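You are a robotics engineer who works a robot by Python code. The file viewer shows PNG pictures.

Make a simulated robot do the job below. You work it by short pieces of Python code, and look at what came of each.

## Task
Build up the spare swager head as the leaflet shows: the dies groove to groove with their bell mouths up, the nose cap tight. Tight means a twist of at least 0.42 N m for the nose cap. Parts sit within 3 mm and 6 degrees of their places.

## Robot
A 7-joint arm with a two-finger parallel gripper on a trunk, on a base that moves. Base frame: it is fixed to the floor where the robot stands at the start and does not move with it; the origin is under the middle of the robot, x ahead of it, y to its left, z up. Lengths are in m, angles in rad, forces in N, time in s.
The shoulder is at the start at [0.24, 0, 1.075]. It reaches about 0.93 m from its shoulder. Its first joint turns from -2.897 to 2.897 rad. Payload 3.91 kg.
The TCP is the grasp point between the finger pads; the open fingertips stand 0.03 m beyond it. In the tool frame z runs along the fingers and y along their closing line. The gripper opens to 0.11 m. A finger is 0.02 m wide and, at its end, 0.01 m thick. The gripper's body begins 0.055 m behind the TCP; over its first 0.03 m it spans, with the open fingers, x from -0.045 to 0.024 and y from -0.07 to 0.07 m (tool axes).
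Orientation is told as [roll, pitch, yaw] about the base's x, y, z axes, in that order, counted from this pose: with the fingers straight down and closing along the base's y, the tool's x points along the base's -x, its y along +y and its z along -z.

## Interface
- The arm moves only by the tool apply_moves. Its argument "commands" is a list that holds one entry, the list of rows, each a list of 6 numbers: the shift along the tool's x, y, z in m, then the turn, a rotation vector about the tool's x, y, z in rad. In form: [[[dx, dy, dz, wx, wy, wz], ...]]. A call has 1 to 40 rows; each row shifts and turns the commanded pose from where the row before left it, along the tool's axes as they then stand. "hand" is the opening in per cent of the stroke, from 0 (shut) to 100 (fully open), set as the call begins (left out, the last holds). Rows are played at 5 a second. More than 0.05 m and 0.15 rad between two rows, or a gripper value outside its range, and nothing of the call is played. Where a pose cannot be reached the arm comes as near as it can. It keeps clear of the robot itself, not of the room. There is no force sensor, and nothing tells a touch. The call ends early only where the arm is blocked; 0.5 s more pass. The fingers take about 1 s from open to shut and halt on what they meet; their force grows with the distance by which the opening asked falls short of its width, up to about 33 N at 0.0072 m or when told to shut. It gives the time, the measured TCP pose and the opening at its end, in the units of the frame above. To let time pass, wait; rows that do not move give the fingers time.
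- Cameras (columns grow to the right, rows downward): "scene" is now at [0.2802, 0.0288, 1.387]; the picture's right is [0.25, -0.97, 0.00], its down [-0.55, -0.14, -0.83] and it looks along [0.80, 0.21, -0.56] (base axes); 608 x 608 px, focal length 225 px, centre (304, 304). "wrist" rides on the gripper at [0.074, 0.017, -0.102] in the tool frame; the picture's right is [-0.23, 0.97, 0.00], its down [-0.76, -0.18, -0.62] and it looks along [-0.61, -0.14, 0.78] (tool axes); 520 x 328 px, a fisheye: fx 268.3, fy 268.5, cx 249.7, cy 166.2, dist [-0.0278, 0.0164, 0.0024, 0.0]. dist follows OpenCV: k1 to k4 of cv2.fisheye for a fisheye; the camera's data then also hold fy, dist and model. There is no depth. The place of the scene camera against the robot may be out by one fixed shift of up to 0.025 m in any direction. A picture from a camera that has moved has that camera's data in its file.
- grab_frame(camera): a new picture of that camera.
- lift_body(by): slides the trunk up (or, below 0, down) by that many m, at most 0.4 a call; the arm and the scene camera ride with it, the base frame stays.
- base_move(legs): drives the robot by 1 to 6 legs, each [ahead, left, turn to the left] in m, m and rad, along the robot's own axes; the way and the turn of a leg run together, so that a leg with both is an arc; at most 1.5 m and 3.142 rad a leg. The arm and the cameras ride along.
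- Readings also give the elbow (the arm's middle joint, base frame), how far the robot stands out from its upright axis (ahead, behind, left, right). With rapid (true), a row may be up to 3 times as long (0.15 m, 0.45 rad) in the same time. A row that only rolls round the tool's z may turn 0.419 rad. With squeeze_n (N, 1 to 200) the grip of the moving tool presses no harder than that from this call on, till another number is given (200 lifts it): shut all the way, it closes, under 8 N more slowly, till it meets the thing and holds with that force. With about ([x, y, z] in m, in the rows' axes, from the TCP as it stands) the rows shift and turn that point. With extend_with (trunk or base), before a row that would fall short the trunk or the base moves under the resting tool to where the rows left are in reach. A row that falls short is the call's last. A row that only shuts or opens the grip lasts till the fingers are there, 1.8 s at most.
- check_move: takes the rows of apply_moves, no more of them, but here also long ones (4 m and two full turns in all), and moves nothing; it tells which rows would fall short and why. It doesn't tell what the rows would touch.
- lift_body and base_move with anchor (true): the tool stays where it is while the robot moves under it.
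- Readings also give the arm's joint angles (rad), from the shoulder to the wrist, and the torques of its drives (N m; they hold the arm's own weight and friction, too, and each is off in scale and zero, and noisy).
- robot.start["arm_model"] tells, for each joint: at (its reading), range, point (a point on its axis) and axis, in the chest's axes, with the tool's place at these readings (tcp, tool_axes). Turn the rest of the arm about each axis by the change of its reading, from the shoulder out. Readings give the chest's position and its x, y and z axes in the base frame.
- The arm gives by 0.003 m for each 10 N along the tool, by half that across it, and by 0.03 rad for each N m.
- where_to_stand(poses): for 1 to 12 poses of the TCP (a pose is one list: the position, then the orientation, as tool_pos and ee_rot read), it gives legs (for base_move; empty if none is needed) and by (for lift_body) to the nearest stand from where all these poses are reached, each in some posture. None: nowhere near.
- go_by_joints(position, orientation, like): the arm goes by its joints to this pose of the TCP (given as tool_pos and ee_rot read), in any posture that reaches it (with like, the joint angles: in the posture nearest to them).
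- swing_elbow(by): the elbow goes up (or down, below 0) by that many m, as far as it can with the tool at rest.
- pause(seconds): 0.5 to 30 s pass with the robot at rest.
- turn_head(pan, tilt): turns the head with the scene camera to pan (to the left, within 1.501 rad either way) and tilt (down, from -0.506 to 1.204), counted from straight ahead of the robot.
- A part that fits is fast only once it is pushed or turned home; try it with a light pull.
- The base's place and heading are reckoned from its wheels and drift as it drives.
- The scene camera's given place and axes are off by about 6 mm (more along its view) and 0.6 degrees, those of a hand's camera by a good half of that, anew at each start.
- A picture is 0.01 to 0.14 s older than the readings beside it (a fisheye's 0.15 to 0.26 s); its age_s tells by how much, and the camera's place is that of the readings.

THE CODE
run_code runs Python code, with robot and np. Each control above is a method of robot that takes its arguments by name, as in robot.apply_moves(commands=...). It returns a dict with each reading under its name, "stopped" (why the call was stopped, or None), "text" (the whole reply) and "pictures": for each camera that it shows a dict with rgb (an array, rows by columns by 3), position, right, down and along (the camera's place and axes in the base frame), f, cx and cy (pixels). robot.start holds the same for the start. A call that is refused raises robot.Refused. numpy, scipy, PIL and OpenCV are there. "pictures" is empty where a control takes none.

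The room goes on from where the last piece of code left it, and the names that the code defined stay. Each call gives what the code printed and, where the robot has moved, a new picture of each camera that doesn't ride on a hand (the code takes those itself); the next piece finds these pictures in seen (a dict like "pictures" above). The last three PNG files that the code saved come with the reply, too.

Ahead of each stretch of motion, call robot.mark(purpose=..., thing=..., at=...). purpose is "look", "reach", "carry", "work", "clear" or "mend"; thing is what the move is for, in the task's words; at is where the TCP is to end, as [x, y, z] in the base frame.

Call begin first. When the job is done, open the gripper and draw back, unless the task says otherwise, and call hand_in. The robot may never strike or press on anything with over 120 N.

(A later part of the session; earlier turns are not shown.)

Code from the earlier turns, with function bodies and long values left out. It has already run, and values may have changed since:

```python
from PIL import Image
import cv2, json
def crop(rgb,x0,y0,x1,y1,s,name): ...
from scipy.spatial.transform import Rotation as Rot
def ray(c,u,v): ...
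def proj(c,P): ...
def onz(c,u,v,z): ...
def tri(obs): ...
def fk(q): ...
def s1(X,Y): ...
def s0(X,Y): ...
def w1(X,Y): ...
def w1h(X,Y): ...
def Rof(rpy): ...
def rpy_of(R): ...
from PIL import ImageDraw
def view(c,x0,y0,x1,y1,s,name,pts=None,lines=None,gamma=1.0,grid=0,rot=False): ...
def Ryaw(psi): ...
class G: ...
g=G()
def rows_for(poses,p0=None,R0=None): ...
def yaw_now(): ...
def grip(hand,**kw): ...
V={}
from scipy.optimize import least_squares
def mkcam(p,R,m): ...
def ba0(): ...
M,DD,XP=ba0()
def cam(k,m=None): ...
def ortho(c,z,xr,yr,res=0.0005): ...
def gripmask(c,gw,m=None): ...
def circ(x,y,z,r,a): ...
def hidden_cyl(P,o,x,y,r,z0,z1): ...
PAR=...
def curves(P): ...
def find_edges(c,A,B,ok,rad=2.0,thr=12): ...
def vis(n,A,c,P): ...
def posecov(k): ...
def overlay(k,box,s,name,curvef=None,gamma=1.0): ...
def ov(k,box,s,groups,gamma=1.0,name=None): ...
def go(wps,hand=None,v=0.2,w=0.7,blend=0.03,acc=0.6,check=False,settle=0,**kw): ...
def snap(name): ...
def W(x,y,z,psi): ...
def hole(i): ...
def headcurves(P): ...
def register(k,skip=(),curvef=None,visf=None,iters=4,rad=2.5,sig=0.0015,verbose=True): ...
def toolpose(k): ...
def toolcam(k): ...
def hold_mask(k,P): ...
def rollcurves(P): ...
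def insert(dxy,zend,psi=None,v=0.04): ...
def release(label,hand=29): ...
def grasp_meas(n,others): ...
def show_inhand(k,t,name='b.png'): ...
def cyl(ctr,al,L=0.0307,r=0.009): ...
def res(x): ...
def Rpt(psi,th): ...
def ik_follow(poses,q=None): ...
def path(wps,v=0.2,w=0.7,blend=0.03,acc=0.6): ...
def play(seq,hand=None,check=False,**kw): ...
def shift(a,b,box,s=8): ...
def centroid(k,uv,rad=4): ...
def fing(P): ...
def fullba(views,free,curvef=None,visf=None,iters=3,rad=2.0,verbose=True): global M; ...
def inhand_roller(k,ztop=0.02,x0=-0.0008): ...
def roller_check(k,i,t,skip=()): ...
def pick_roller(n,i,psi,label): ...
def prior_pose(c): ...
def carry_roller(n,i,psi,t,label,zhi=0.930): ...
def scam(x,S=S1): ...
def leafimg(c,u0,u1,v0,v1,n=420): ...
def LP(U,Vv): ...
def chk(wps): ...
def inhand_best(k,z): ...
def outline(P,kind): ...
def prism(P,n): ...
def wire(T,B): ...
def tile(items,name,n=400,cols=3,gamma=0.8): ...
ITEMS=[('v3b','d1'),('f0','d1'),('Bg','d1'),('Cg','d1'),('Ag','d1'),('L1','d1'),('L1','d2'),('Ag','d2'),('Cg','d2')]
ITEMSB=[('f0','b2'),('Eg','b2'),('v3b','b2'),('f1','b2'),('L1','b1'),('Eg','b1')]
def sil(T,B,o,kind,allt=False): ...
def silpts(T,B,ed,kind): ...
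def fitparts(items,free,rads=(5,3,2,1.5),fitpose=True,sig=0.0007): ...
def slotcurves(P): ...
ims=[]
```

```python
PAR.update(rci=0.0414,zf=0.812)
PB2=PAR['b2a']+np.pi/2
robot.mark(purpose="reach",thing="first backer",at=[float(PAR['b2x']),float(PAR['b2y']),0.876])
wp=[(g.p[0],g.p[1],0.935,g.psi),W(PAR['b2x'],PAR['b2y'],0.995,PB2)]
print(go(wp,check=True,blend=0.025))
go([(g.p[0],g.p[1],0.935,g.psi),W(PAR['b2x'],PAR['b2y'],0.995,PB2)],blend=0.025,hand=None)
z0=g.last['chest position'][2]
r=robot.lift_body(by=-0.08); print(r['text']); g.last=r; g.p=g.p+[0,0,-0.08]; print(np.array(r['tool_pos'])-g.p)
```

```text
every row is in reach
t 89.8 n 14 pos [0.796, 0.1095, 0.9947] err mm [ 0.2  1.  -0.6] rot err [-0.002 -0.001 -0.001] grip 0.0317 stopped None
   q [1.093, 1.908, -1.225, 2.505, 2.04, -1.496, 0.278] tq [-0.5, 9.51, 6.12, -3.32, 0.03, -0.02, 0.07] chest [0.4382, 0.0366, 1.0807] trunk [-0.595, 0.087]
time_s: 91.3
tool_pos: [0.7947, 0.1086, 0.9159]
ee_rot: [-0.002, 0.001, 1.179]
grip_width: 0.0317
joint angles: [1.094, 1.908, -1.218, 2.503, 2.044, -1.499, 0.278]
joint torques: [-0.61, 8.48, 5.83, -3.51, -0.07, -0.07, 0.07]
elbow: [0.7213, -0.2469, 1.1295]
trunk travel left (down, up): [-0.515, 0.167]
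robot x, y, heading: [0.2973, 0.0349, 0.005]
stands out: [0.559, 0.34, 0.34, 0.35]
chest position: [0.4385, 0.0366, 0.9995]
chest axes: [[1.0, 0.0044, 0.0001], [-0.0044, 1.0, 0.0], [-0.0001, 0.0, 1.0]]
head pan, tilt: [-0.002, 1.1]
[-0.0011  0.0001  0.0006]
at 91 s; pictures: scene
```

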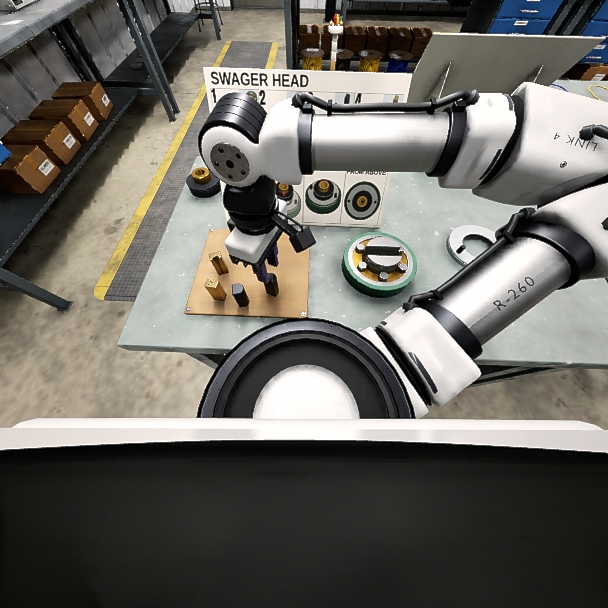

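```python
c=snap('b2h'); print(c['p0']-g.p); view(c,0,0,520,328,2,'w.png',gamma=0.8)
old=dict(PAR)
fitparts([('b2h','b2'),('b2h','b1'),('b2h','d1'),('b2h','d2'),('f0','b2'),('Eg','b2'),('f1','b2'),('L1','b1'),('Eg','b1'),('L1','d2'),('Ag','d2'),('Cg','d2'),('f0','d1'),('Cg','d1')],['bW','bL','bR','bz','b1x','b1y','b1a','b2x','b2y','b2a','d2x','d2y','d2a'],rads=(3,2,1.5))
tile([('b2h',n) for n in('b2','b1','d1')],'a.png')
print(toolpose('b2h')[0]-g.p)
print(go([W(PAR['b2x'],PAR['b2y'],0.875,PB2)],check=True))
```

```text
[-0.0008  0.0003  0.0002]
b2h b2 46 0.11 [ 0.2  0.1 -0.6] | b2h b1 23 0.13 [ 0.2  0.1 -0.6] | numpy/_core/fromnumeric.py:3860: RuntimeWarning: Mean of empty slice.
  return _methods._mean(a, axis=axis, dtype=dtype,
numpy/_core/_methods.py:144: RuntimeWarning: invalid value encountered in scalar divide
  ret = ret.dtype.type(ret / rcount)
b2h d1 0 nan [ 0.2  0.1 -0.6] | b2h d2 3 0.05 [ 0.2  0.1 -0.6] | f0 b2 20 0.12 [ 0.  0. -0.] | Eg b2 19 0.25 [ 0.2 -0.   0. ] | f1 b2 23 0.08 [-0.1  0.   0.4] | L1 b1 47 0.1 [-0.   0.1 -0. ] | Eg b1 21 0.06 [ 0.2 -0.   0. ] | L1 d2 46 0.11 [-0.   0.1 -0. ] | Ag d2 45 0.21 [-0.3  0.1 -0.2] | Cg d2 29 0.14 [ 0. -0.  0.] | f0 d1 47 0.06 [ 0.  0. -0.] | Cg d1 47 0.08 [ 0. -0.  0.] | 
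{'bW': 0.0236, 'bL': 0.0227, 'bR': 0.014, 'bz': 0.8669, 'b1x': 0.768, 'b1y': 0.171, 'b1a': -78.0404, 'b2x': 0.7958, 'b2y': 0.1076, 'b2a': -22.4251, 'd2x': 0.7787, 'd2y': 0.2253, 'd2a': -7.5881}
[-0.0005  0.0004 -0.0005]
every row is in reach
at 91 s; pictures: scene, w.png, a.png
```

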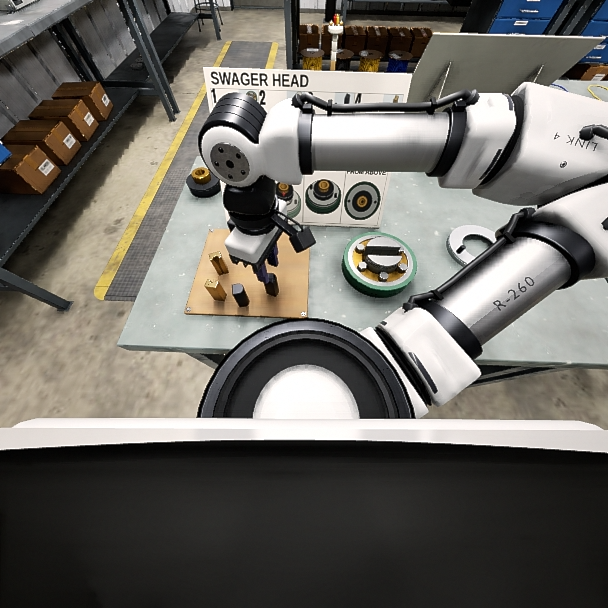

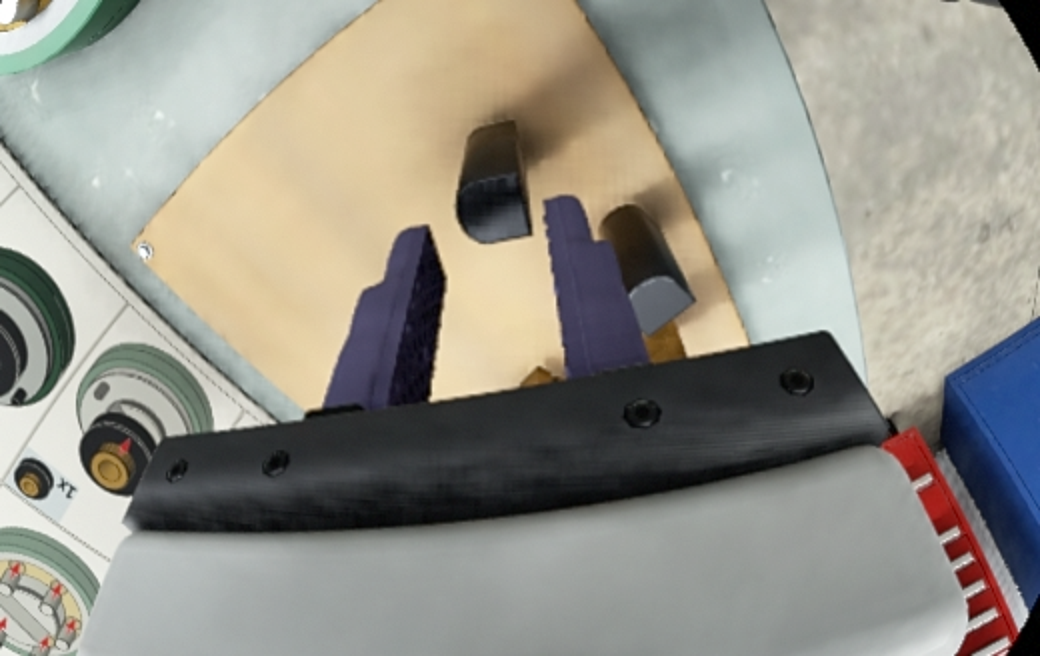

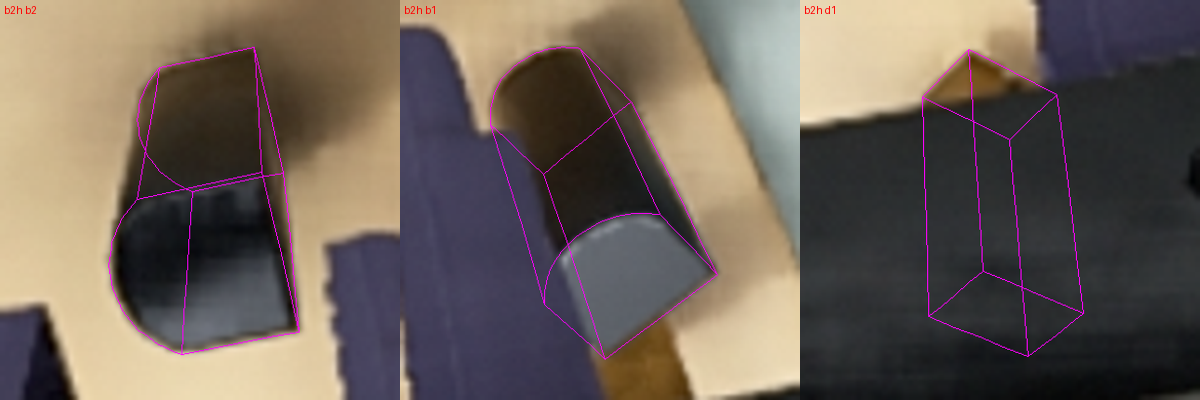

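```python
OFF=np.array([0.0,-0.0001,-0.0004]); PB2=PAR['b2a']+np.pi/2
go([W(PAR['b2x'],PAR['b2y'],0.876,PB2)],v=0.1)
r=grip(0,squeeze_n=28); c=snap('b2g')
def part_tool(kind,x):
    """x: tool x,y of the centre, z of the top, angle of the part's +x in the tool's xy, tilt about tool y"""
    o=outline(PAR,kind); H=PAR[kind+'z']-PAR['ztray']; a=x[3]
    e1=np.array([np.cos(a),np.sin(a),0]); up=np.array([0,0,-1.]); e2=np.cross(up,e1)
    T=o[:,:1]*e1+o[:,1:]*e2; B=T-up*H; Rt_=Rot.from_rotvec([0,x[4],0]).as_matrix()
    return T@Rt_.T+x[:3],B@Rt_.T+x[:3]
FL=np.diag([1.,-1,-1])
def inhand_part(k,kind,x0,sig=(0.003,0.0003,0.0005,0.01,0.006),rads=(3,2,1.5),extra=None,name='b.png'):
    c=toolcam(k); x=np.array(x0,float); gw=V[k]['gw']
    mk=np.zeros((328,520),np.uint8)
    for rad in rads:
        T,B=part_tool(kind,x); ed=sil(T@FL,B@FL,FL@c['position'],kind); A,Bq=silpts(T,B,ed,kind)
        # hidden by, or lying against, the fingers?
        ok=np.ones(len(A),bool); o=c['position']
        for s_ in np.linspace(0.0,0.5,60):
            Q=A+(o-A)*s_; ok&=~((np.abs(Q[:,0])<0.0108)&(np.abs(Q[:,1])>gw/2-0.0004)&(np.abs(Q[:,1])<gw/2+0.017)&(Q[:,2]<0.031))
        for s_ in np.linspace(-0.3,0,40):
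            Q=A+(o-A)*s_; ok&=~((np.abs(Q[:,0])<0.0108)&(np.abs(Q[:,1])>gw/2-0.0004)&(np.abs(Q[:,1])<gw/2+0.017)&(Q[:,2]<0.031))
        if extra is not None: ok&=extra(A)
        i,q,nn=find_edges(c,A,Bq,ok,rad,thr=8)
        def res(y):
            T,B=part_tool(kind,y); A,_=silpts(T,B,ed,kind); e=((proj(c,A[i])-q[i])*nn[i]).sum(1)/0.4
            return np.r_[np.sign(e)*np.sqrt(np.log1p(e*e))*0.8,(y-x0)/np.array(sig)]
        s=least_squares(res,x,x_scale=[1e-3,1e-3,1e-3,0.02,0.02]); x=s.x
    T,B=part_tool(kind,x); print('in hand mm',(x[:3]*1000).round(2),'deg',np.degrees(x[3:]).round(2),'n',len(i),'bottom',(B.mean(0)*1000).round(2))
    box=(205,55,295,175); a_=view(c,*box,7,None,gamma=0.7); b_=view(c,*box,7,None,gamma=0.7,lines=[proj(c,L) for L in wire(T,B)],pts=q[i])
    if name: Image.fromarray(np.hstack([np.array(a_),np.array(b_)])).save(name)
    return x
z=(c['p0'][2]+g.p[2]+OFF[2])/2-PAR['bz']; print(c['p0']-g.p,z)
XB=inhand_part('b2g','b',[0,-0.0002,z,-np.pi/2,0])
```

```text
t 92.4 n 3 pos [0.7968, 0.1096, 0.8761] err mm [ 1.   1.9 -0.3] rot err [-0.002 -0.001 -0.   ] grip 0.0317 stopped None
   q [1.07, 1.873, -1.344, 2.541, 1.923, -1.447, 0.309] tq [-0.78, 9.04, 6.13, -2.86, -0.08, -0.07, 0.07] chest [0.4385, 0.0365, 0.9994] trunk [-0.515, 0.167]
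t 93.5 n 1 pos [0.7968, 0.1097, 0.8758] err mm [ 1.   2.  -0.6] rot err [ 0.001 -0.001 -0.   ] grip 0.022 stopped None
   q [1.07, 1.873, -1.346, 2.543, 1.922, -1.445, 0.309] tq [0.11, 9.26, 5.54, -2.76, 0.01, -0.13, -0.08] chest [0.4386, 0.0366, 0.9994] trunk [-0.515, 0.167]
[ 0.0003  0.0019 -0.0008] 0.00893634836489321
in hand mm [ 1.8  -0.32  9.09] deg [-89.97  -0.12] n 29 bottom [ 1.68 -5.29 68.23]
at 94 s; pictures: scene, b.png
```

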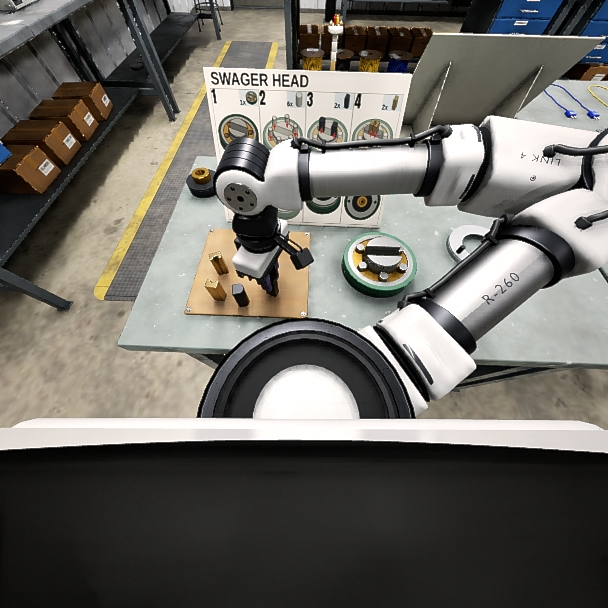

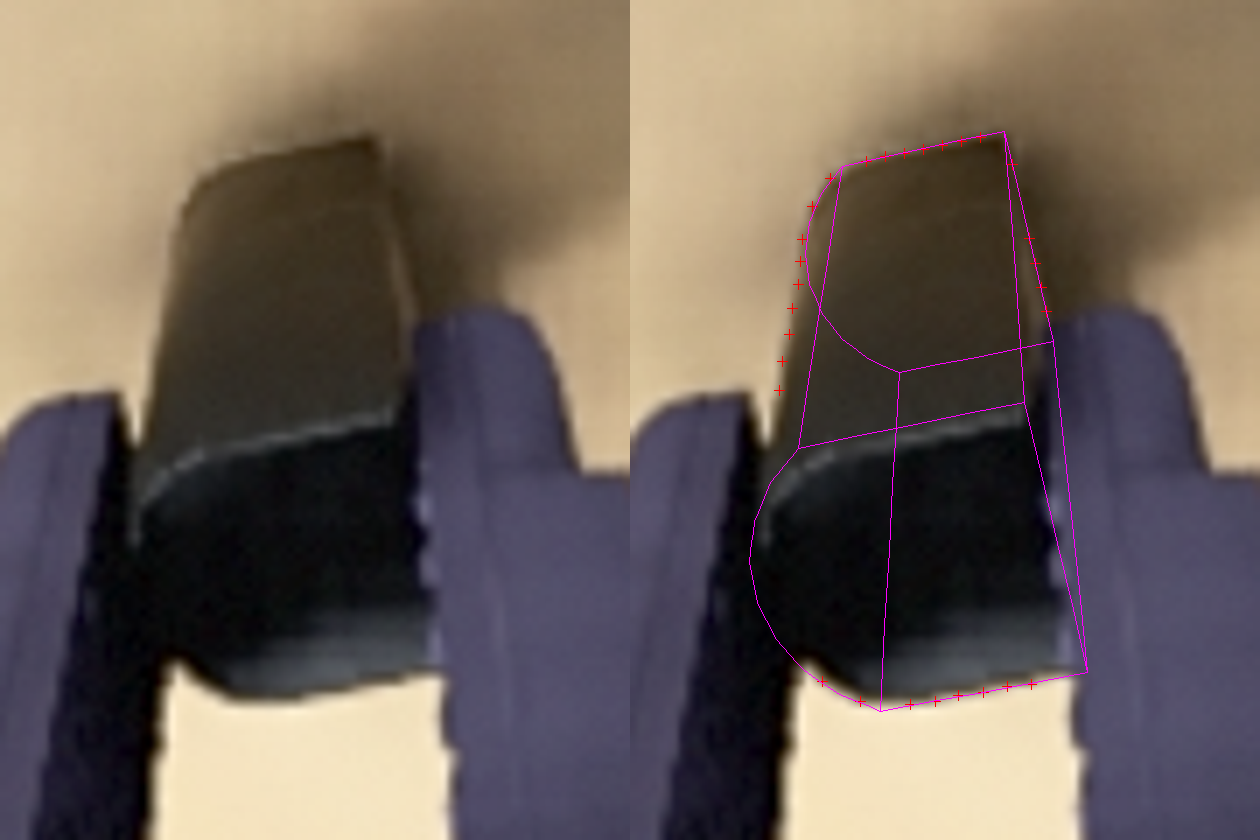

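```python
def slotax(): a=PAR['asl']; return np.array([np.cos(a),np.sin(a),0]),np.array([-np.sin(a),np.cos(a),0])
HC=lambda: np.array([PAR['hx'],PAR['hy'],0])
def botc(kind,x): return x[:3]+Rot.from_rotvec([0,x[4],0]).apply([0,0,PAR[kind+'z']-PAR['ztray']])
def over_slot(kind,x,s_,psi,zb):
    ex,ey=slotax(); return HC()+ey*s_+[0,0,zb]-Ryaw(psi)@botc(kind,x)
PSL=PAR['asl']+np.pi; q=over_slot('b',XB,0.028,PSL,PAR['zs']+0.004)
wp=[(g.p[0],g.p[1],0.925,g.psi),W(q[0],q[1],0.962,PSL),W(*q,PSL)]
print(go(wp,check=True,blend=0.014))
for s_ in path(wp,blend=0.014): print(s_.round(3),round(np.hypot(s_[0]-PAR['hx'],s_[1]-PAR['hy']),3),round(s_[2]-0.068-PAR['zs'],3))
```

```text
every row is in reach
[0.796 0.108 0.889 1.179 0.   ] 0.259 -0.043
[0.796 0.108 0.913 1.18  0.   ] 0.258 -0.019
[0.796 0.106 0.923 1.195 0.   ] 0.257 -0.009
[0.798 0.101 0.926 1.241 0.   ] 0.251 -0.006
[0.802 0.09  0.928 1.339 0.   ] 0.239 -0.004
[0.807 0.075 0.931 1.466 0.   ] 0.224 -0.001
[0.812 0.061 0.933 1.594 0.   ] 0.209 0.001
[0.817 0.046 0.936 1.722 0.   ] 0.193 0.004
[0.822 0.032 0.938 1.85  0.   ] 0.178 0.006
[0.827 0.017 0.94  1.977 0.   ] 0.163 0.009
[0.832 0.003 0.943 2.105 0.   ] 0.147 0.011
[ 0.837 -0.012  0.945  2.233  0.   ] 0.132 0.013
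[ 0.842 -0.027  0.948  2.361  0.   ] 0.117 0.016
[ 0.847 -0.041  0.95   2.489  0.   ] 0.102 0.018
[ 0.851 -0.056  0.953  2.617  0.   ] 0.086 0.021
[ 0.856 -0.07   0.955  2.744  0.   ] 0.071 0.023
[ 0.861 -0.085  0.958  2.872  0.   ] 0.056 0.026
[ 0.866 -0.099  0.96   2.995  0.   ] 0.041 0.028
[ 0.869 -0.107  0.962  3.072  0.   ] 0.032 0.03
[ 0.87  -0.111  0.957  3.104  0.   ] 0.029 0.026
[ 0.871 -0.112  0.944  3.11   0.   ] 0.028 0.012
[ 0.871 -0.112  0.937  3.11   0.   ] 0.028 0.005
at 94 s; pictures: scene
```

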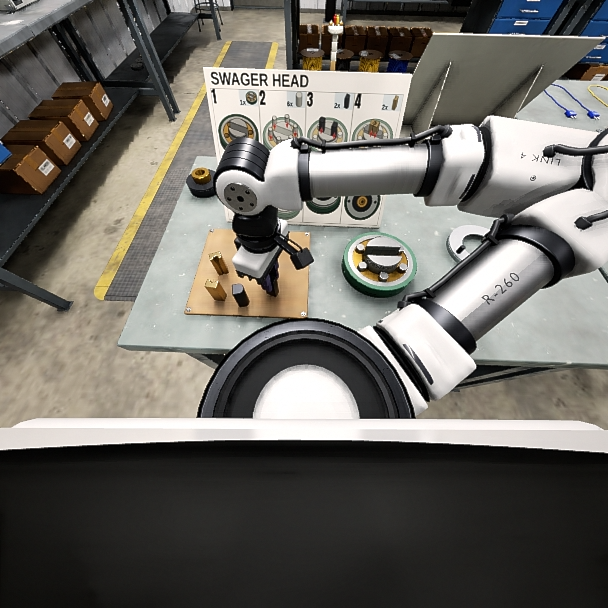

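```python
robot.mark(purpose="carry",thing="first backer",at=[float(q[0]),float(q[1]),0.881])
wp=[(g.p[0],g.p[1],0.925,g.psi),W(q[0],q[1],0.956,PSL),W(*q,PSL)]
go(wp,blend=0.014,settle=2); c=snap('b2p')
HSK=('h0','h1','h2','h3','h4','h5')
def headcurves2(P):
    C={n:v for n,v in headcurves(P).items() if n not in HSK}; return C
def slot_check(k,kind,x,s_,box=(130,20,400,200),skip=(),others=()):
    T,B=part_tool(kind,x); hold_mask(k,np.vstack([T,B]))
    c0=cam(k); mk=np.zeros((328,520),np.uint8); a=np.linspace(0,2*np.pi,24)
    for i in range(6): cv2.fillConvexPoly(mk,cv2.convexHull(np.round(proj(c0,np.vstack([circ(*hole(i),z,0.0105,a) for z in(PAR['zc'],0.8435)]))).astype(np.int32)),1)
    for To,Bo in others: cv2.fillConvexPoly(mk,cv2.convexHull(np.round(proj(c0,np.vstack([To,Bo]))).astype(np.int32)),1)
    V[k]['xmask']|=cv2.dilate(mk,np.ones((3,3),np.uint8))>0
    p,R=register(k,skip,curvef=headcurves2,sig=0.001); ex,ey=slotax(); b=p+R@botc(kind,x); e=HC()+ey*s_-b
    d=R@[np.cos(x[3]),np.sin(x[3]),0]; da=(np.arctan2(d[1],d[0])-PAR['asl'])%np.pi-np.pi/2
    print('tool-cmd',((p-V[k]['cp'])*1000).round(1),'bottom',b,'need across,along mm',round(e@ex*1000,2),round(e@ey*1000,2),'yaw off deg',round(np.degrees(da),2))
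    ov(k,box,max(2,1300//(box[2]-box[0])),[[A for A,Bq in headcurves2(PAR).values()],[L@R.T+p for L in wire(T,B)]]+[[L for To,Bo in others for L in wire(To,Bo)]],0.7,'a.png')
    return e[:2],da
x=inhand_part('b2p','b',XB); dxy,da=slot_check('b2p','b',XB,0.028)
```

```text
t 98.4 n 24 pos [0.871, -0.1116, 0.9381] err mm [0.4 0.1 1.5] rot err [ 0.     0.001 -0.001] grip 0.022 stopped None
   q [1.566, 1.789, -1.262, 2.196, 1.929, -1.684, -2.423] tq [-0.19, 11.77, 8.58, -2.7, 0.01, -0.15, 0.02] chest [0.4375, 0.0364, 0.9999] trunk [-0.515, 0.167]
in hand mm [ 1.75 -0.24  9.01] deg [-89.91  -0.04] n 28 bottom [ 1.72 -5.2  68.15]
{'ro': (38, 0.07), 'sp': (22, 0.14), 'sl-1': (9, 0.08), 'sl1': (20, 0.05)}
d [ 0.4123 -0.4115  1.0306 -0.3285  0.1773 -0.0107]
tool-cmd [1.  0.1 1.5] bottom [ 0.8732 -0.1113  0.8699] need across,along mm -0.93 -0.2 yaw off deg -0.02
at 98 s; pictures: scene, b.png, a.png
```

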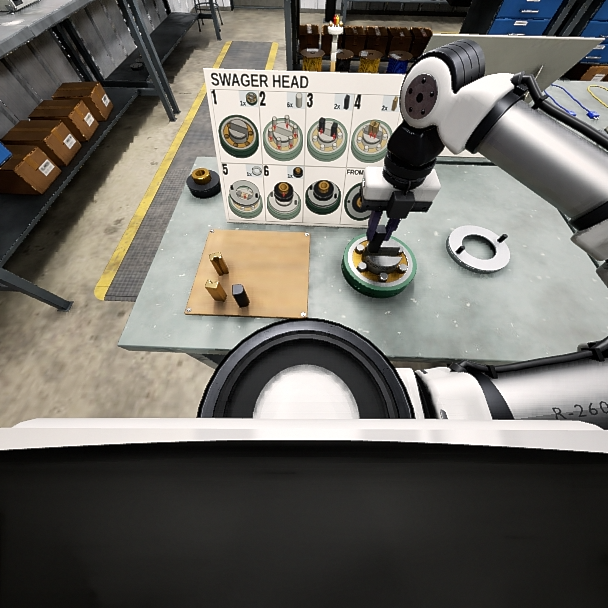

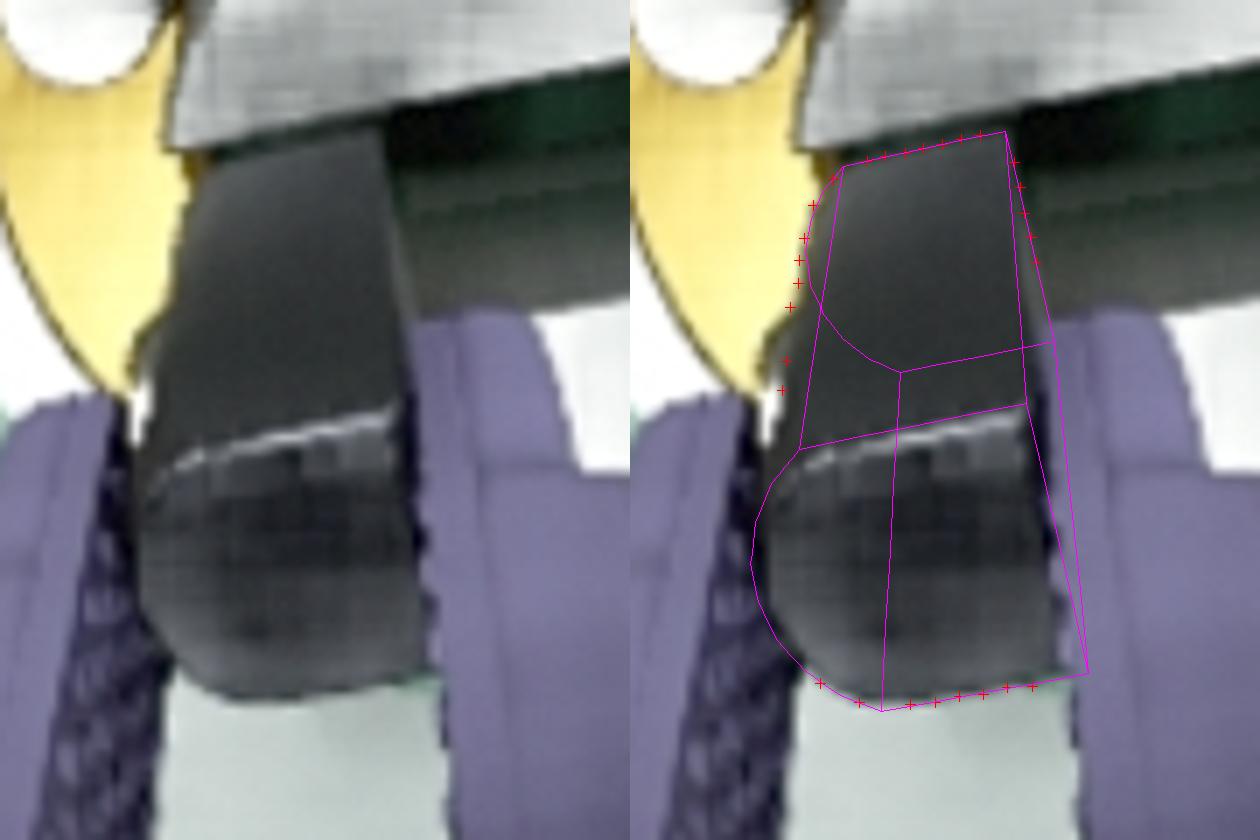

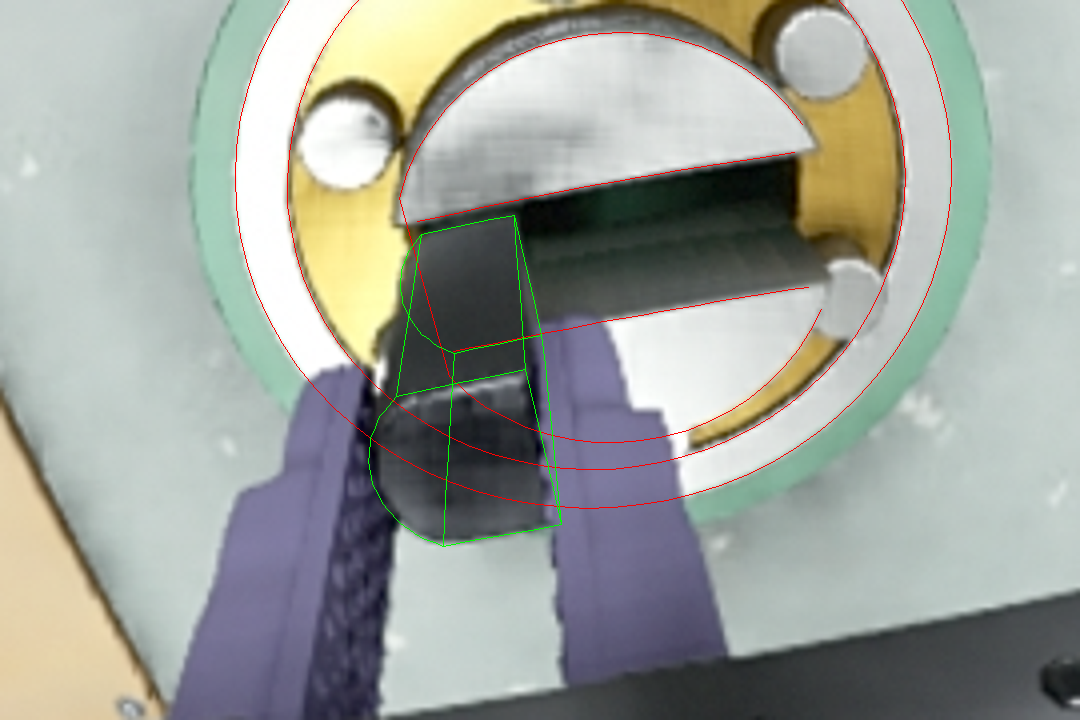

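```python
def line(ps,psi,v=0.04):
    return path([(*p,psi) for p in ps],v=v,blend=0.003,acc=0.3)
def zerr(): return g.last['tool_pos'][2]-g.p[2]
ex,ey=slotax(); q=g.p+np.r_[dxy*0.8,0]
r=play([np.r_[q-[0,0,0.001],g.psi]]+[np.r_[q-[0,0,d],g.psi] for d in(0.004,0.009,0.013)])
print('zerr',zerr())
if zerr()<0.0025:
    q2=np.r_[q[:2],0.8895]; q3=np.r_[q[:2],0.8803]+ey*0.0022
    r=play(line([q2,q3+[0,0,0.003],q3],g.psi,0.05)+[np.r_[q3,g.psi]]*2)
    c=snap('b2i'); inhand_part('b2i','b',XB,name=None); slot_check('b2i','b',XB,0.030)
```

```text
t 99.5 n 4 pos [0.87, -0.1121, 0.9247] err mm [ 0.2 -0.3  1.1] rot err [ 0.     0.001 -0.001] grip 0.022 stopped None
   q [1.569, 1.766, -1.288, 2.213, 1.899, -1.672, -2.416] tq [0.31, 12.18, 8.62, -2.95, -0.04, 0.01, 0.08] chest [0.4375, 0.0364, 0.9999] trunk [-0.515, 0.167]
zerr 0.001109205056570306
t 101.2 n 8 pos [0.871, -0.1084, 0.8826] err mm [1.1 1.2 2.3] rot err [ 0.     0.001 -0.001] grip 0.022 stopped None
   q [1.567, 1.731, -1.382, 2.253, 1.815, -1.614, -2.4] tq [0.4, 11.9, 7.14, -1.6, -0.16, -0.04, -0.01] chest [0.4382, 0.0358, 0.9979] trunk [-0.515, 0.167]
in hand mm [ 1.96 -0.22  9.05] deg [-90.02  -0.05] n 18 bottom [ 1.91 -5.19 68.19]
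{'ro': (34, 0.08), 'ri': (4, 0.45), 'sp': (22, 0.15), 'sl-1': (6, 0.34), 'sl1': (12, 0.08)}
d [-0.2093 -0.5813  0.937  -0.3639  0.087  -0.1851]
tool-cmd [0.5 0.4 2.3] bottom [ 0.872  -0.109   0.8143] need across,along mm 0.37 -0.47 yaw off deg -0.04
at 101 s; pictures: scene, a.png
```

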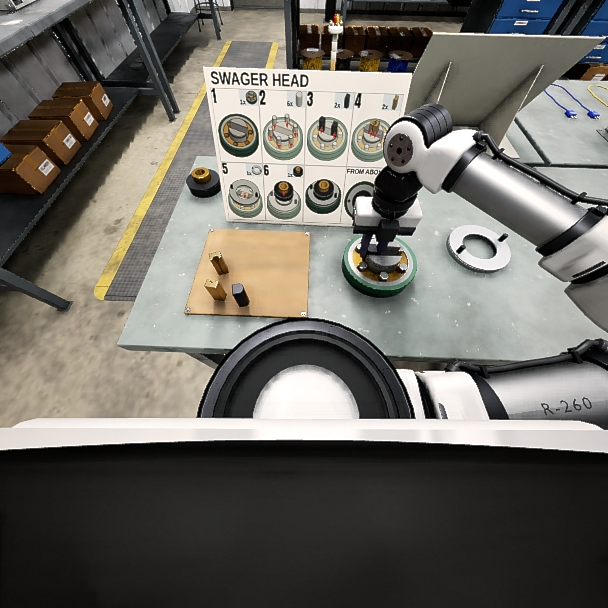

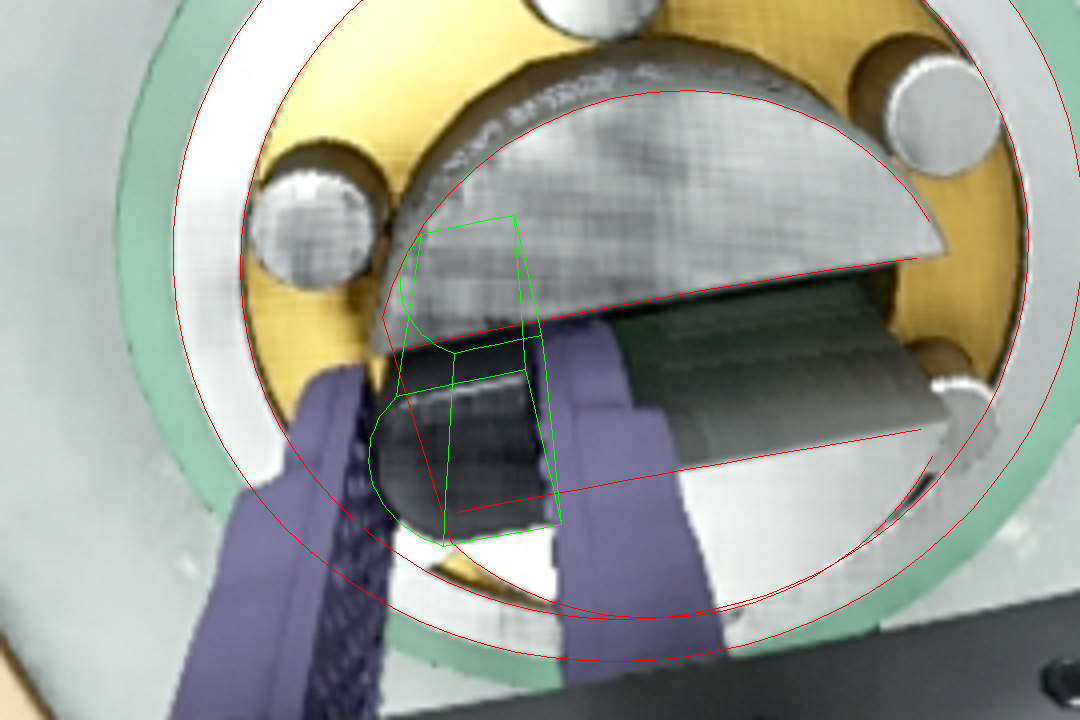

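```python
release('first backer'); c=snap('b2r')
PB1=PAR['b1a']-np.pi/2+2*np.pi; print(np.degrees(PB1))
robot.mark(purpose="reach",thing="second backer",at=[float(PAR['b1x']),float(PAR['b1y']),0.876])
wp=[(g.p[0],g.p[1],0.93,g.psi),W(PAR['b1x'],PAR['b1y'],0.93,PB1),W(PAR['b1x'],PAR['b1y'],0.908,PB1)]
print(go(wp+[W(PAR['b1x'],PAR['b1y'],0.876,PB1)],check=True,blend=0.016))
go(wp,blend=0.016,settle=2); c=snap('b1h'); view(c,0,0,520,328,2,'w.png',gamma=0.8)
fitparts([('b1h','b1'),('b1h','d1'),('b1h','d2'),('b2h','b1'),('b2h','b2'),('f0','b2'),('L1','b1'),('Eg','b1'),('L1','d2'),('Ag','d2'),('Cg','d2'),('f0','d1'),('Cg','d1')],['b1x','b1y','b1a','d2x','d2y','d2a'],rads=(3,2,1.5))
tile([('b1h',n) for n in('b1','d1','d2')],'a.png'); print(toolpose('b1h')[0]-g.p)
```

```text
t 102.0 n 1 pos [0.8701, -0.1079, 0.8795] err mm [ 0.2  1.7 -0.8] rot err [ 0.     0.001 -0.001] grip 0.0312 stopped None
   q [1.567, 1.73, -1.386, 2.255, 1.81, -1.613, -2.4] tq [0.32, 11.01, 8.51, -1.96, -0.04, -0.12, 0.0] chest [0.4382, 0.0358, 0.9977] trunk [-0.515, 0.167]
191.9596324324821
every row is in reach
t 105.5 n 17 pos [0.7683, 0.1711, 0.9076] err mm [ 0.3 -0.  -0.8] rot err [-0.001  0.001 -0.005] grip 0.0312 stopped None
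   q [0.817, 1.848, -1.236, 2.517, 2.0, -1.534, -1.602] tq [-0.05, 10.16, 6.44, -3.01, -0.12, -0.01, 0.04] chest [0.4371, 0.036, 1.0006] trunk [-0.515, 0.167]
b1h b1 49 0.14 [ 0.2 -0.5 -0.4] | b1h d1 13 0.1 [ 0.2 -0.5 -0.4] | b1h d2 46 0.16 [ 0.2 -0.5 -0.4] | b2h b1 23 0.12 [ 0.1  0.1 -0.4] | b2h b2 46 0.1 [ 0.1  0.1 -0.4] | f0 b2 20 0.11 [ 0.  0. -0.] | L1 b1 47 0.11 [ 0.1 -0.  -0. ] | Eg b1 21 0.08 [ 0.1 -0.1 -0.1] | L1 d2 47 0.08 [ 0.1 -0.  -0. ] | Ag d2 45 0.24 [-0.3  0.1 -0.2] | Cg d2 29 0.18 [-0.   0.1 -0.1] | f0 d1 47 0.06 [ 0.  0. -0.] | Cg d1 47 0.1 [-0.   0.1 -0.1] | 
{'b1x': 0.7681, 'b1y': 0.1709, 'b1a': -77.7513, 'd2x': 0.7788, 'd2y': 0.2253, 'd2a': -7.6446}
[ 0.0001 -0.0005 -0.0018]
at 106 s; pictures: scene, w.png, a.png
```

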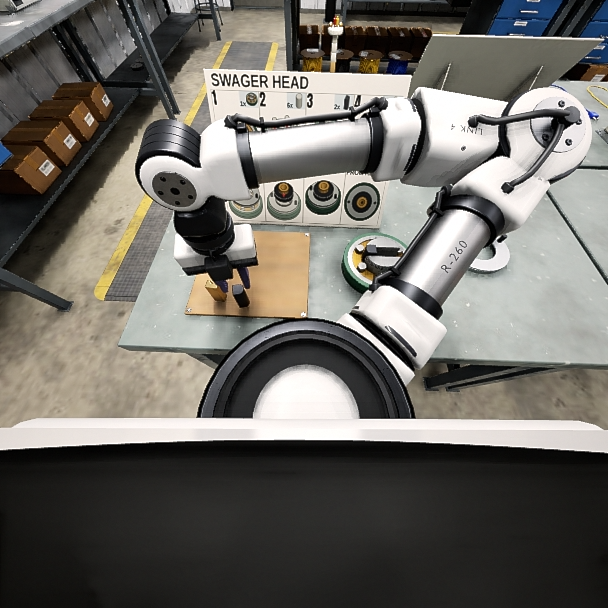

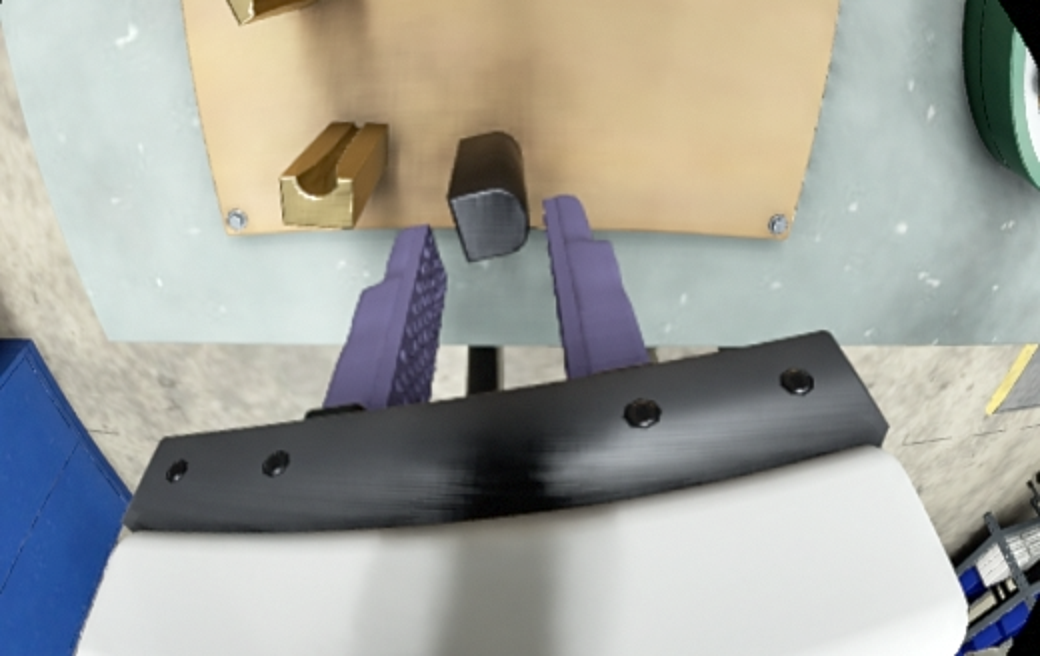

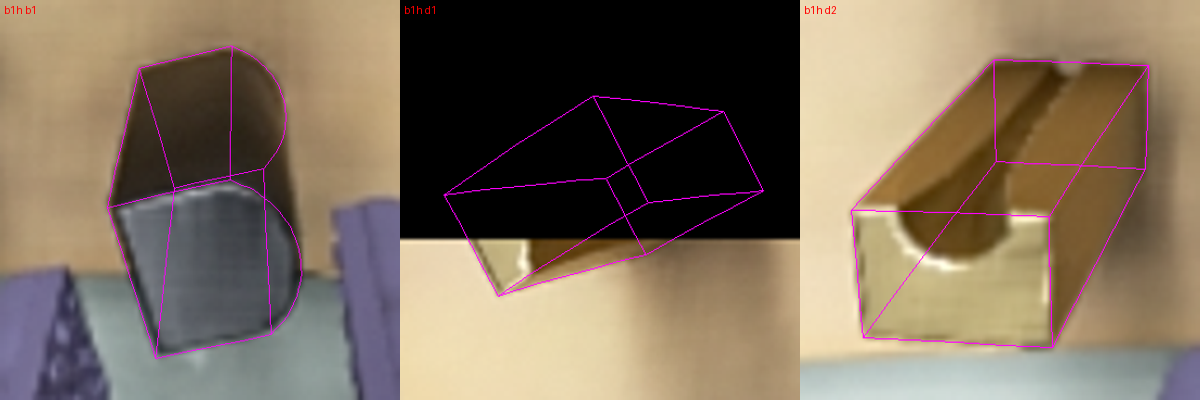

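```python
PB1=PAR['b1a']-np.pi/2+2*np.pi+0.003
go([W(PAR['b1x'],PAR['b1y'],0.877,PB1)],v=0.1)
r=grip(0,squeeze_n=28); c=snap('b1g')
z=c['p0'][2]-0.0003-PAR['bz']; print(c['p0']-g.p,z)
XB1=inhand_part('b1g','b',[0,-0.0002,z,np.pi/2,0],rads=(4,2,1.5),name='w.png')
def seated(kind,s_,sign,acr=0,z=None):
    ex,ey=slotax(); P=dict(PAR); c_=HC()+ey*s_+ex*acr; n=kind+'9'
    P.update({n+'x':c_[0],n+'y':c_[1],n+'a':PAR['asl']+sign*np.pi/2,kind+'z':PAR['zf']+PAR[kind+'z']-PAR['ztray'],'ztray':PAR['zf']}); return prism(P,n)
if 0.021<r['grip_width']<0.0235 and abs(XB1[0])<0.003:
    q=over_slot('b',XB1,-0.028,PSL,PAR['zs']+0.004)
    robot.mark(purpose="carry",thing="second backer",at=[float(q[0]),float(q[1]),0.881])
    wp=[(g.p[0],g.p[1],0.935,g.psi),W(q[0],q[1],0.962,PSL),W(*q,PSL)]
    go(wp,blend=0.014,settle=2); c=snap('b1p')
    x=inhand_part('b1p','b',XB1); dxy,da=slot_check('b1p','b',XB1,-0.028,box=(100,20,370,200),others=[seated('b',0.0302,1)])
```

```text
t 106.5 n 3 pos [0.7682, 0.1708, 0.8771] err mm [ 0.1 -0.2 -0.3] rot err [ 0.     0.    -0.004] grip 0.0312 stopped None
   q [0.806, 1.826, -1.332, 2.546, 1.909, -1.492, -1.593] tq [0.24, 9.36, 6.35, -2.37, -0.13, -0.07, -0.04] chest [0.4375, 0.0361, 1.0002] trunk [-0.515, 0.167]
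t 107.4 n 1 pos [0.7682, 0.1707, 0.877] err mm [ 0.1 -0.3 -0.4] rot err [ 0.     0.    -0.004] grip 0.0222 stopped None
   q [0.806, 1.826, -1.332, 2.546, 1.909, -1.491, -1.593] tq [-0.35, 9.17, 6.49, -2.8, -0.04, -0.02, -0.1] chest [0.4376, 0.0361, 1.0003] trunk [-0.515, 0.167]
[ 0.0002 -0.0002 -0.0004] 0.00987227361971521
in hand mm [ 0.15  0.01 10.17] deg [89.91 -0.25] n 28 bottom [-0.11  4.97 69.31]
t 111.3 n 19 pos [0.8697, -0.167, 0.9375] err mm [-0.9  0.4 -0.2] rot err [ 0.001 -0.004  0.001] grip 0.0222 stopped None
   q [1.653, 1.77, -1.279, 2.117, 1.895, -1.703, -2.59] tq [-0.27, 13.12, 9.21, -3.2, 0.01, -0.09, 0.0] chest [0.4376, 0.036, 1.0001] trunk [-0.515, 0.167]
in hand mm [ 0.09  0.15 10.12] deg [89.97 -0.13] n 22 bottom [-0.04  5.11 69.26]
{'ro': (41, 0.07), 'ri': (14, 0.35), 'sp': (16, 0.15), 'sl1': (11, 0.14)}
d [-0.0273 -1.1013  0.3305 -0.2798  0.0816 -0.0143]
tool-cmd [-0.4 -0.6  0.2] bottom [ 0.8705 -0.1679  0.8685] need across,along mm 0.04 0.43 yaw off deg 0.1
at 111 s; pictures: scene, w.png, b.png, a.png
```

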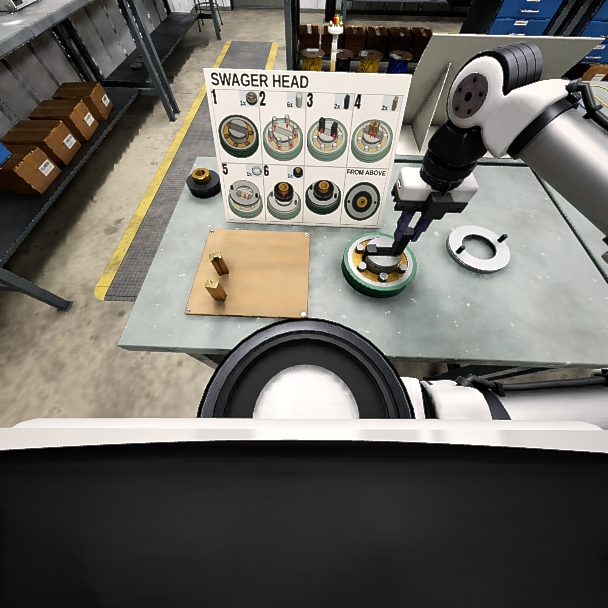

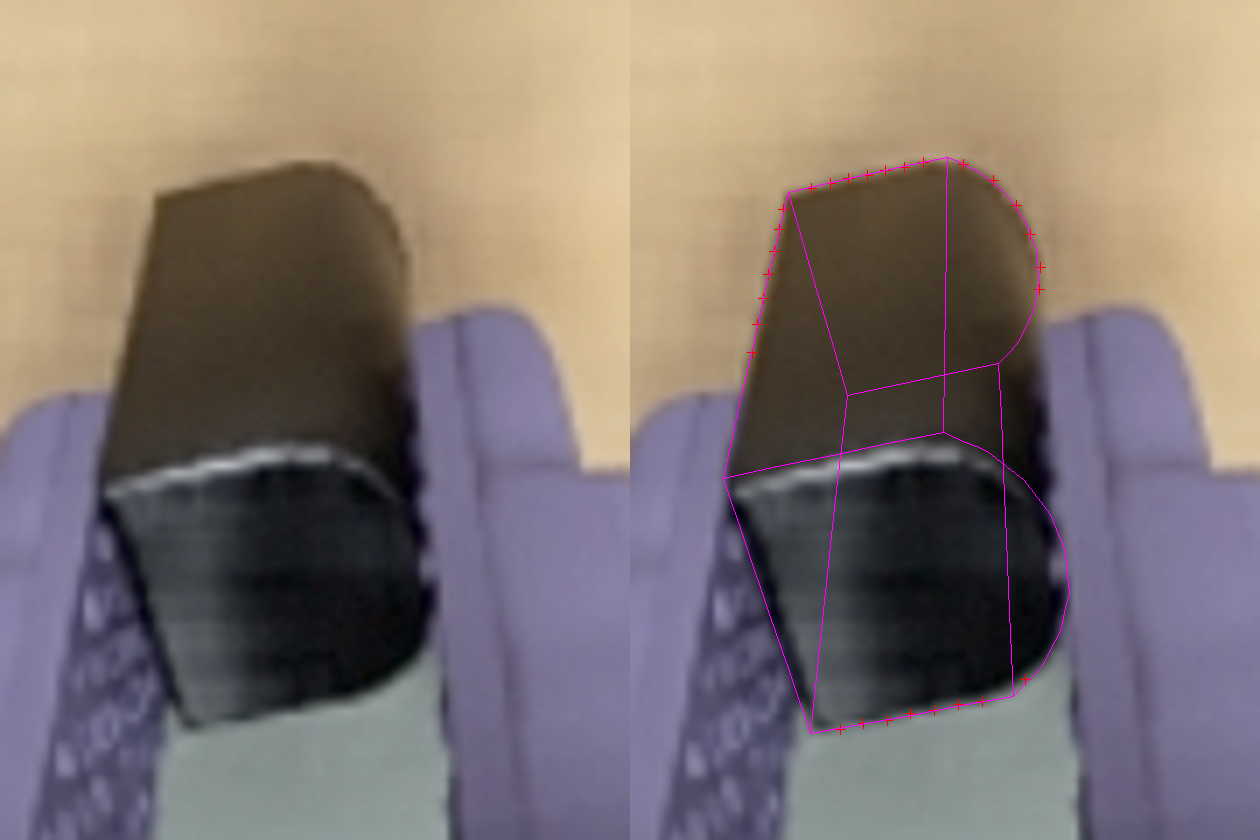

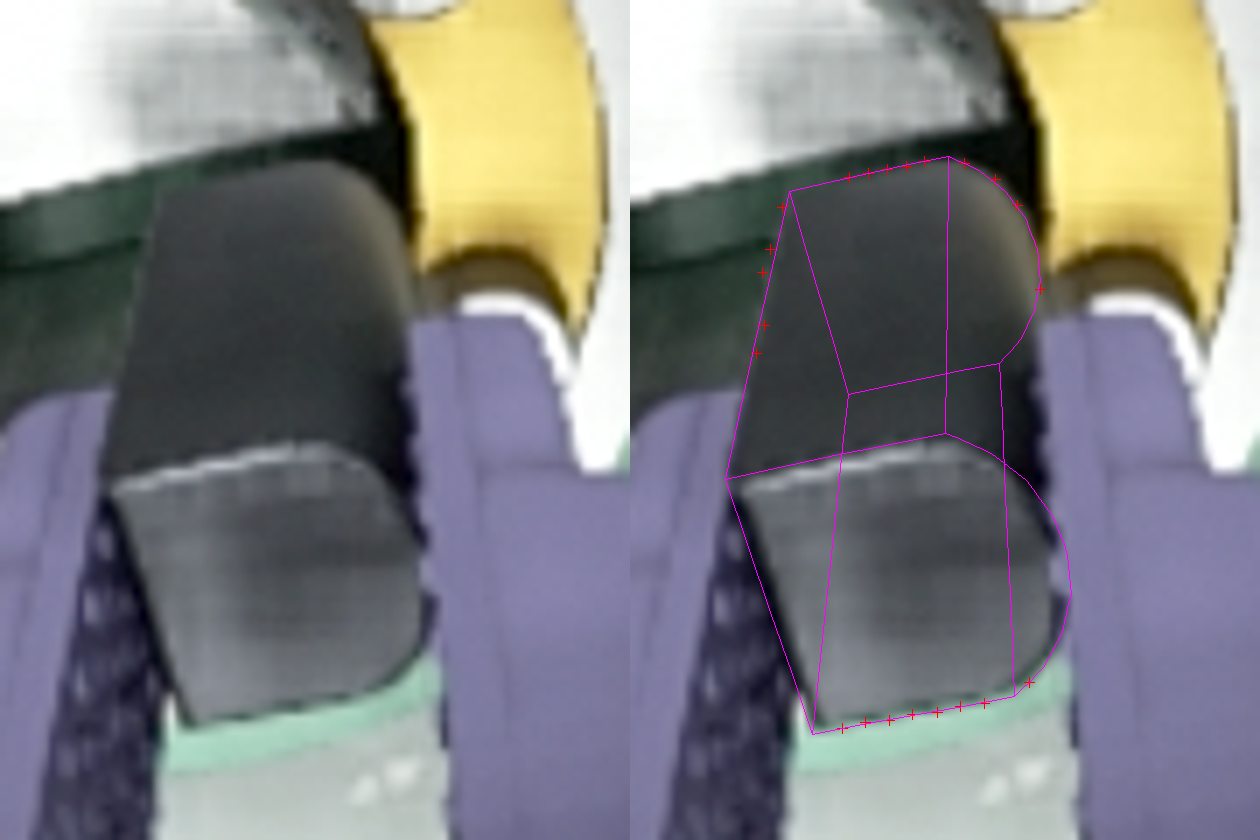

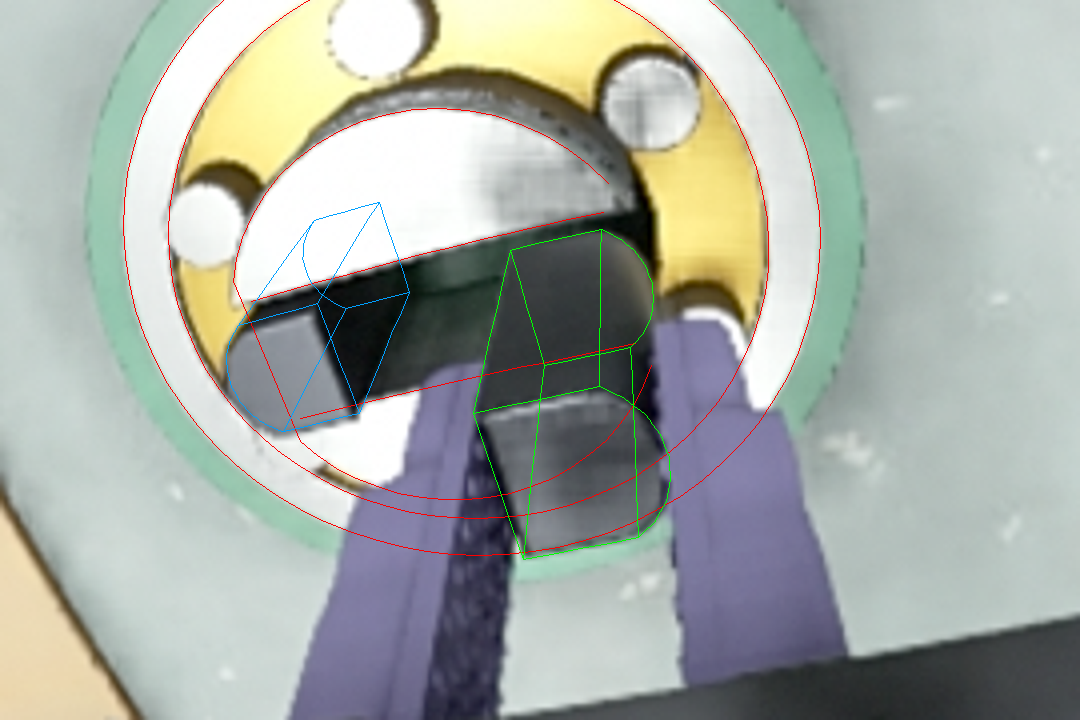

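```python
PAR['zf']=0.8135
q=g.p+np.r_[dxy*0.8,0]
r=play([np.r_[q-[0,0,d],g.psi] for d in(0.002,0.007,0.012)])
print('zerr',zerr())
if zerr()<0.0025:
    q2=np.r_[q[:2],0.892]; q3=np.r_[q[:2],0.8828]-ey*0.0025
    r=play(line([q2,q3+[0,0,0.003],q3],g.psi,0.05)+[np.r_[q3,g.psi]]*2)
    c=snap('b1i'); inhand_part('b1i','b',XB1,name=None); slot_check('b1i','b',XB1,-0.030,box=(100,20,370,200),others=[seated('b',0.0302,1)])
```

```text
t 112.3 n 3 pos [0.8705, -0.1677, 0.9252] err mm [-0.2 -0.7 -0.5] rot err [ 0.003 -0.004  0.001] grip 0.0222 stopped None
   q [1.655, 1.759, -1.309, 2.133, 1.871, -1.681, -2.585] tq [-0.11, 12.54, 8.88, -2.59, -0.15, -0.01, 0.07] chest [0.4382, 0.0364, 1.0025] trunk [-0.515, 0.167]
zerr -0.00046439515513041485
t 114.0 n 8 pos [0.8701, -0.1688, 0.8825] err mm [-0.5  0.7 -0.3] rot err [ 0.001 -0.004  0.001] grip 0.0222 stopped None
   q [1.66, 1.71, -1.395, 2.164, 1.785, -1.634, -2.583] tq [-1.17, 13.06, 8.88, -1.81, 0.0, 0.05, 0.01] chest [0.4392, 0.0378, 1.001] trunk [-0.515, 0.167]
in hand mm [ 0.27 -0.2  10.3 ] deg [89.93 -0.45] n 22 bottom [-0.19  4.77 69.43]
{'ro': (41, 0.12), 'ri': (13, 0.42), 'sp': (15, 0.2)}
d [-0.1568 -0.6305  0.8699 -0.1346  0.1083  0.0064]
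tool-cmd [ 0.2 -0.3  0.9] bottom [ 0.8709 -0.1698  0.8144] need across,along mm -0.47 0.28 yaw off deg 0.1
at 114 s; pictures: scene, a.png
```

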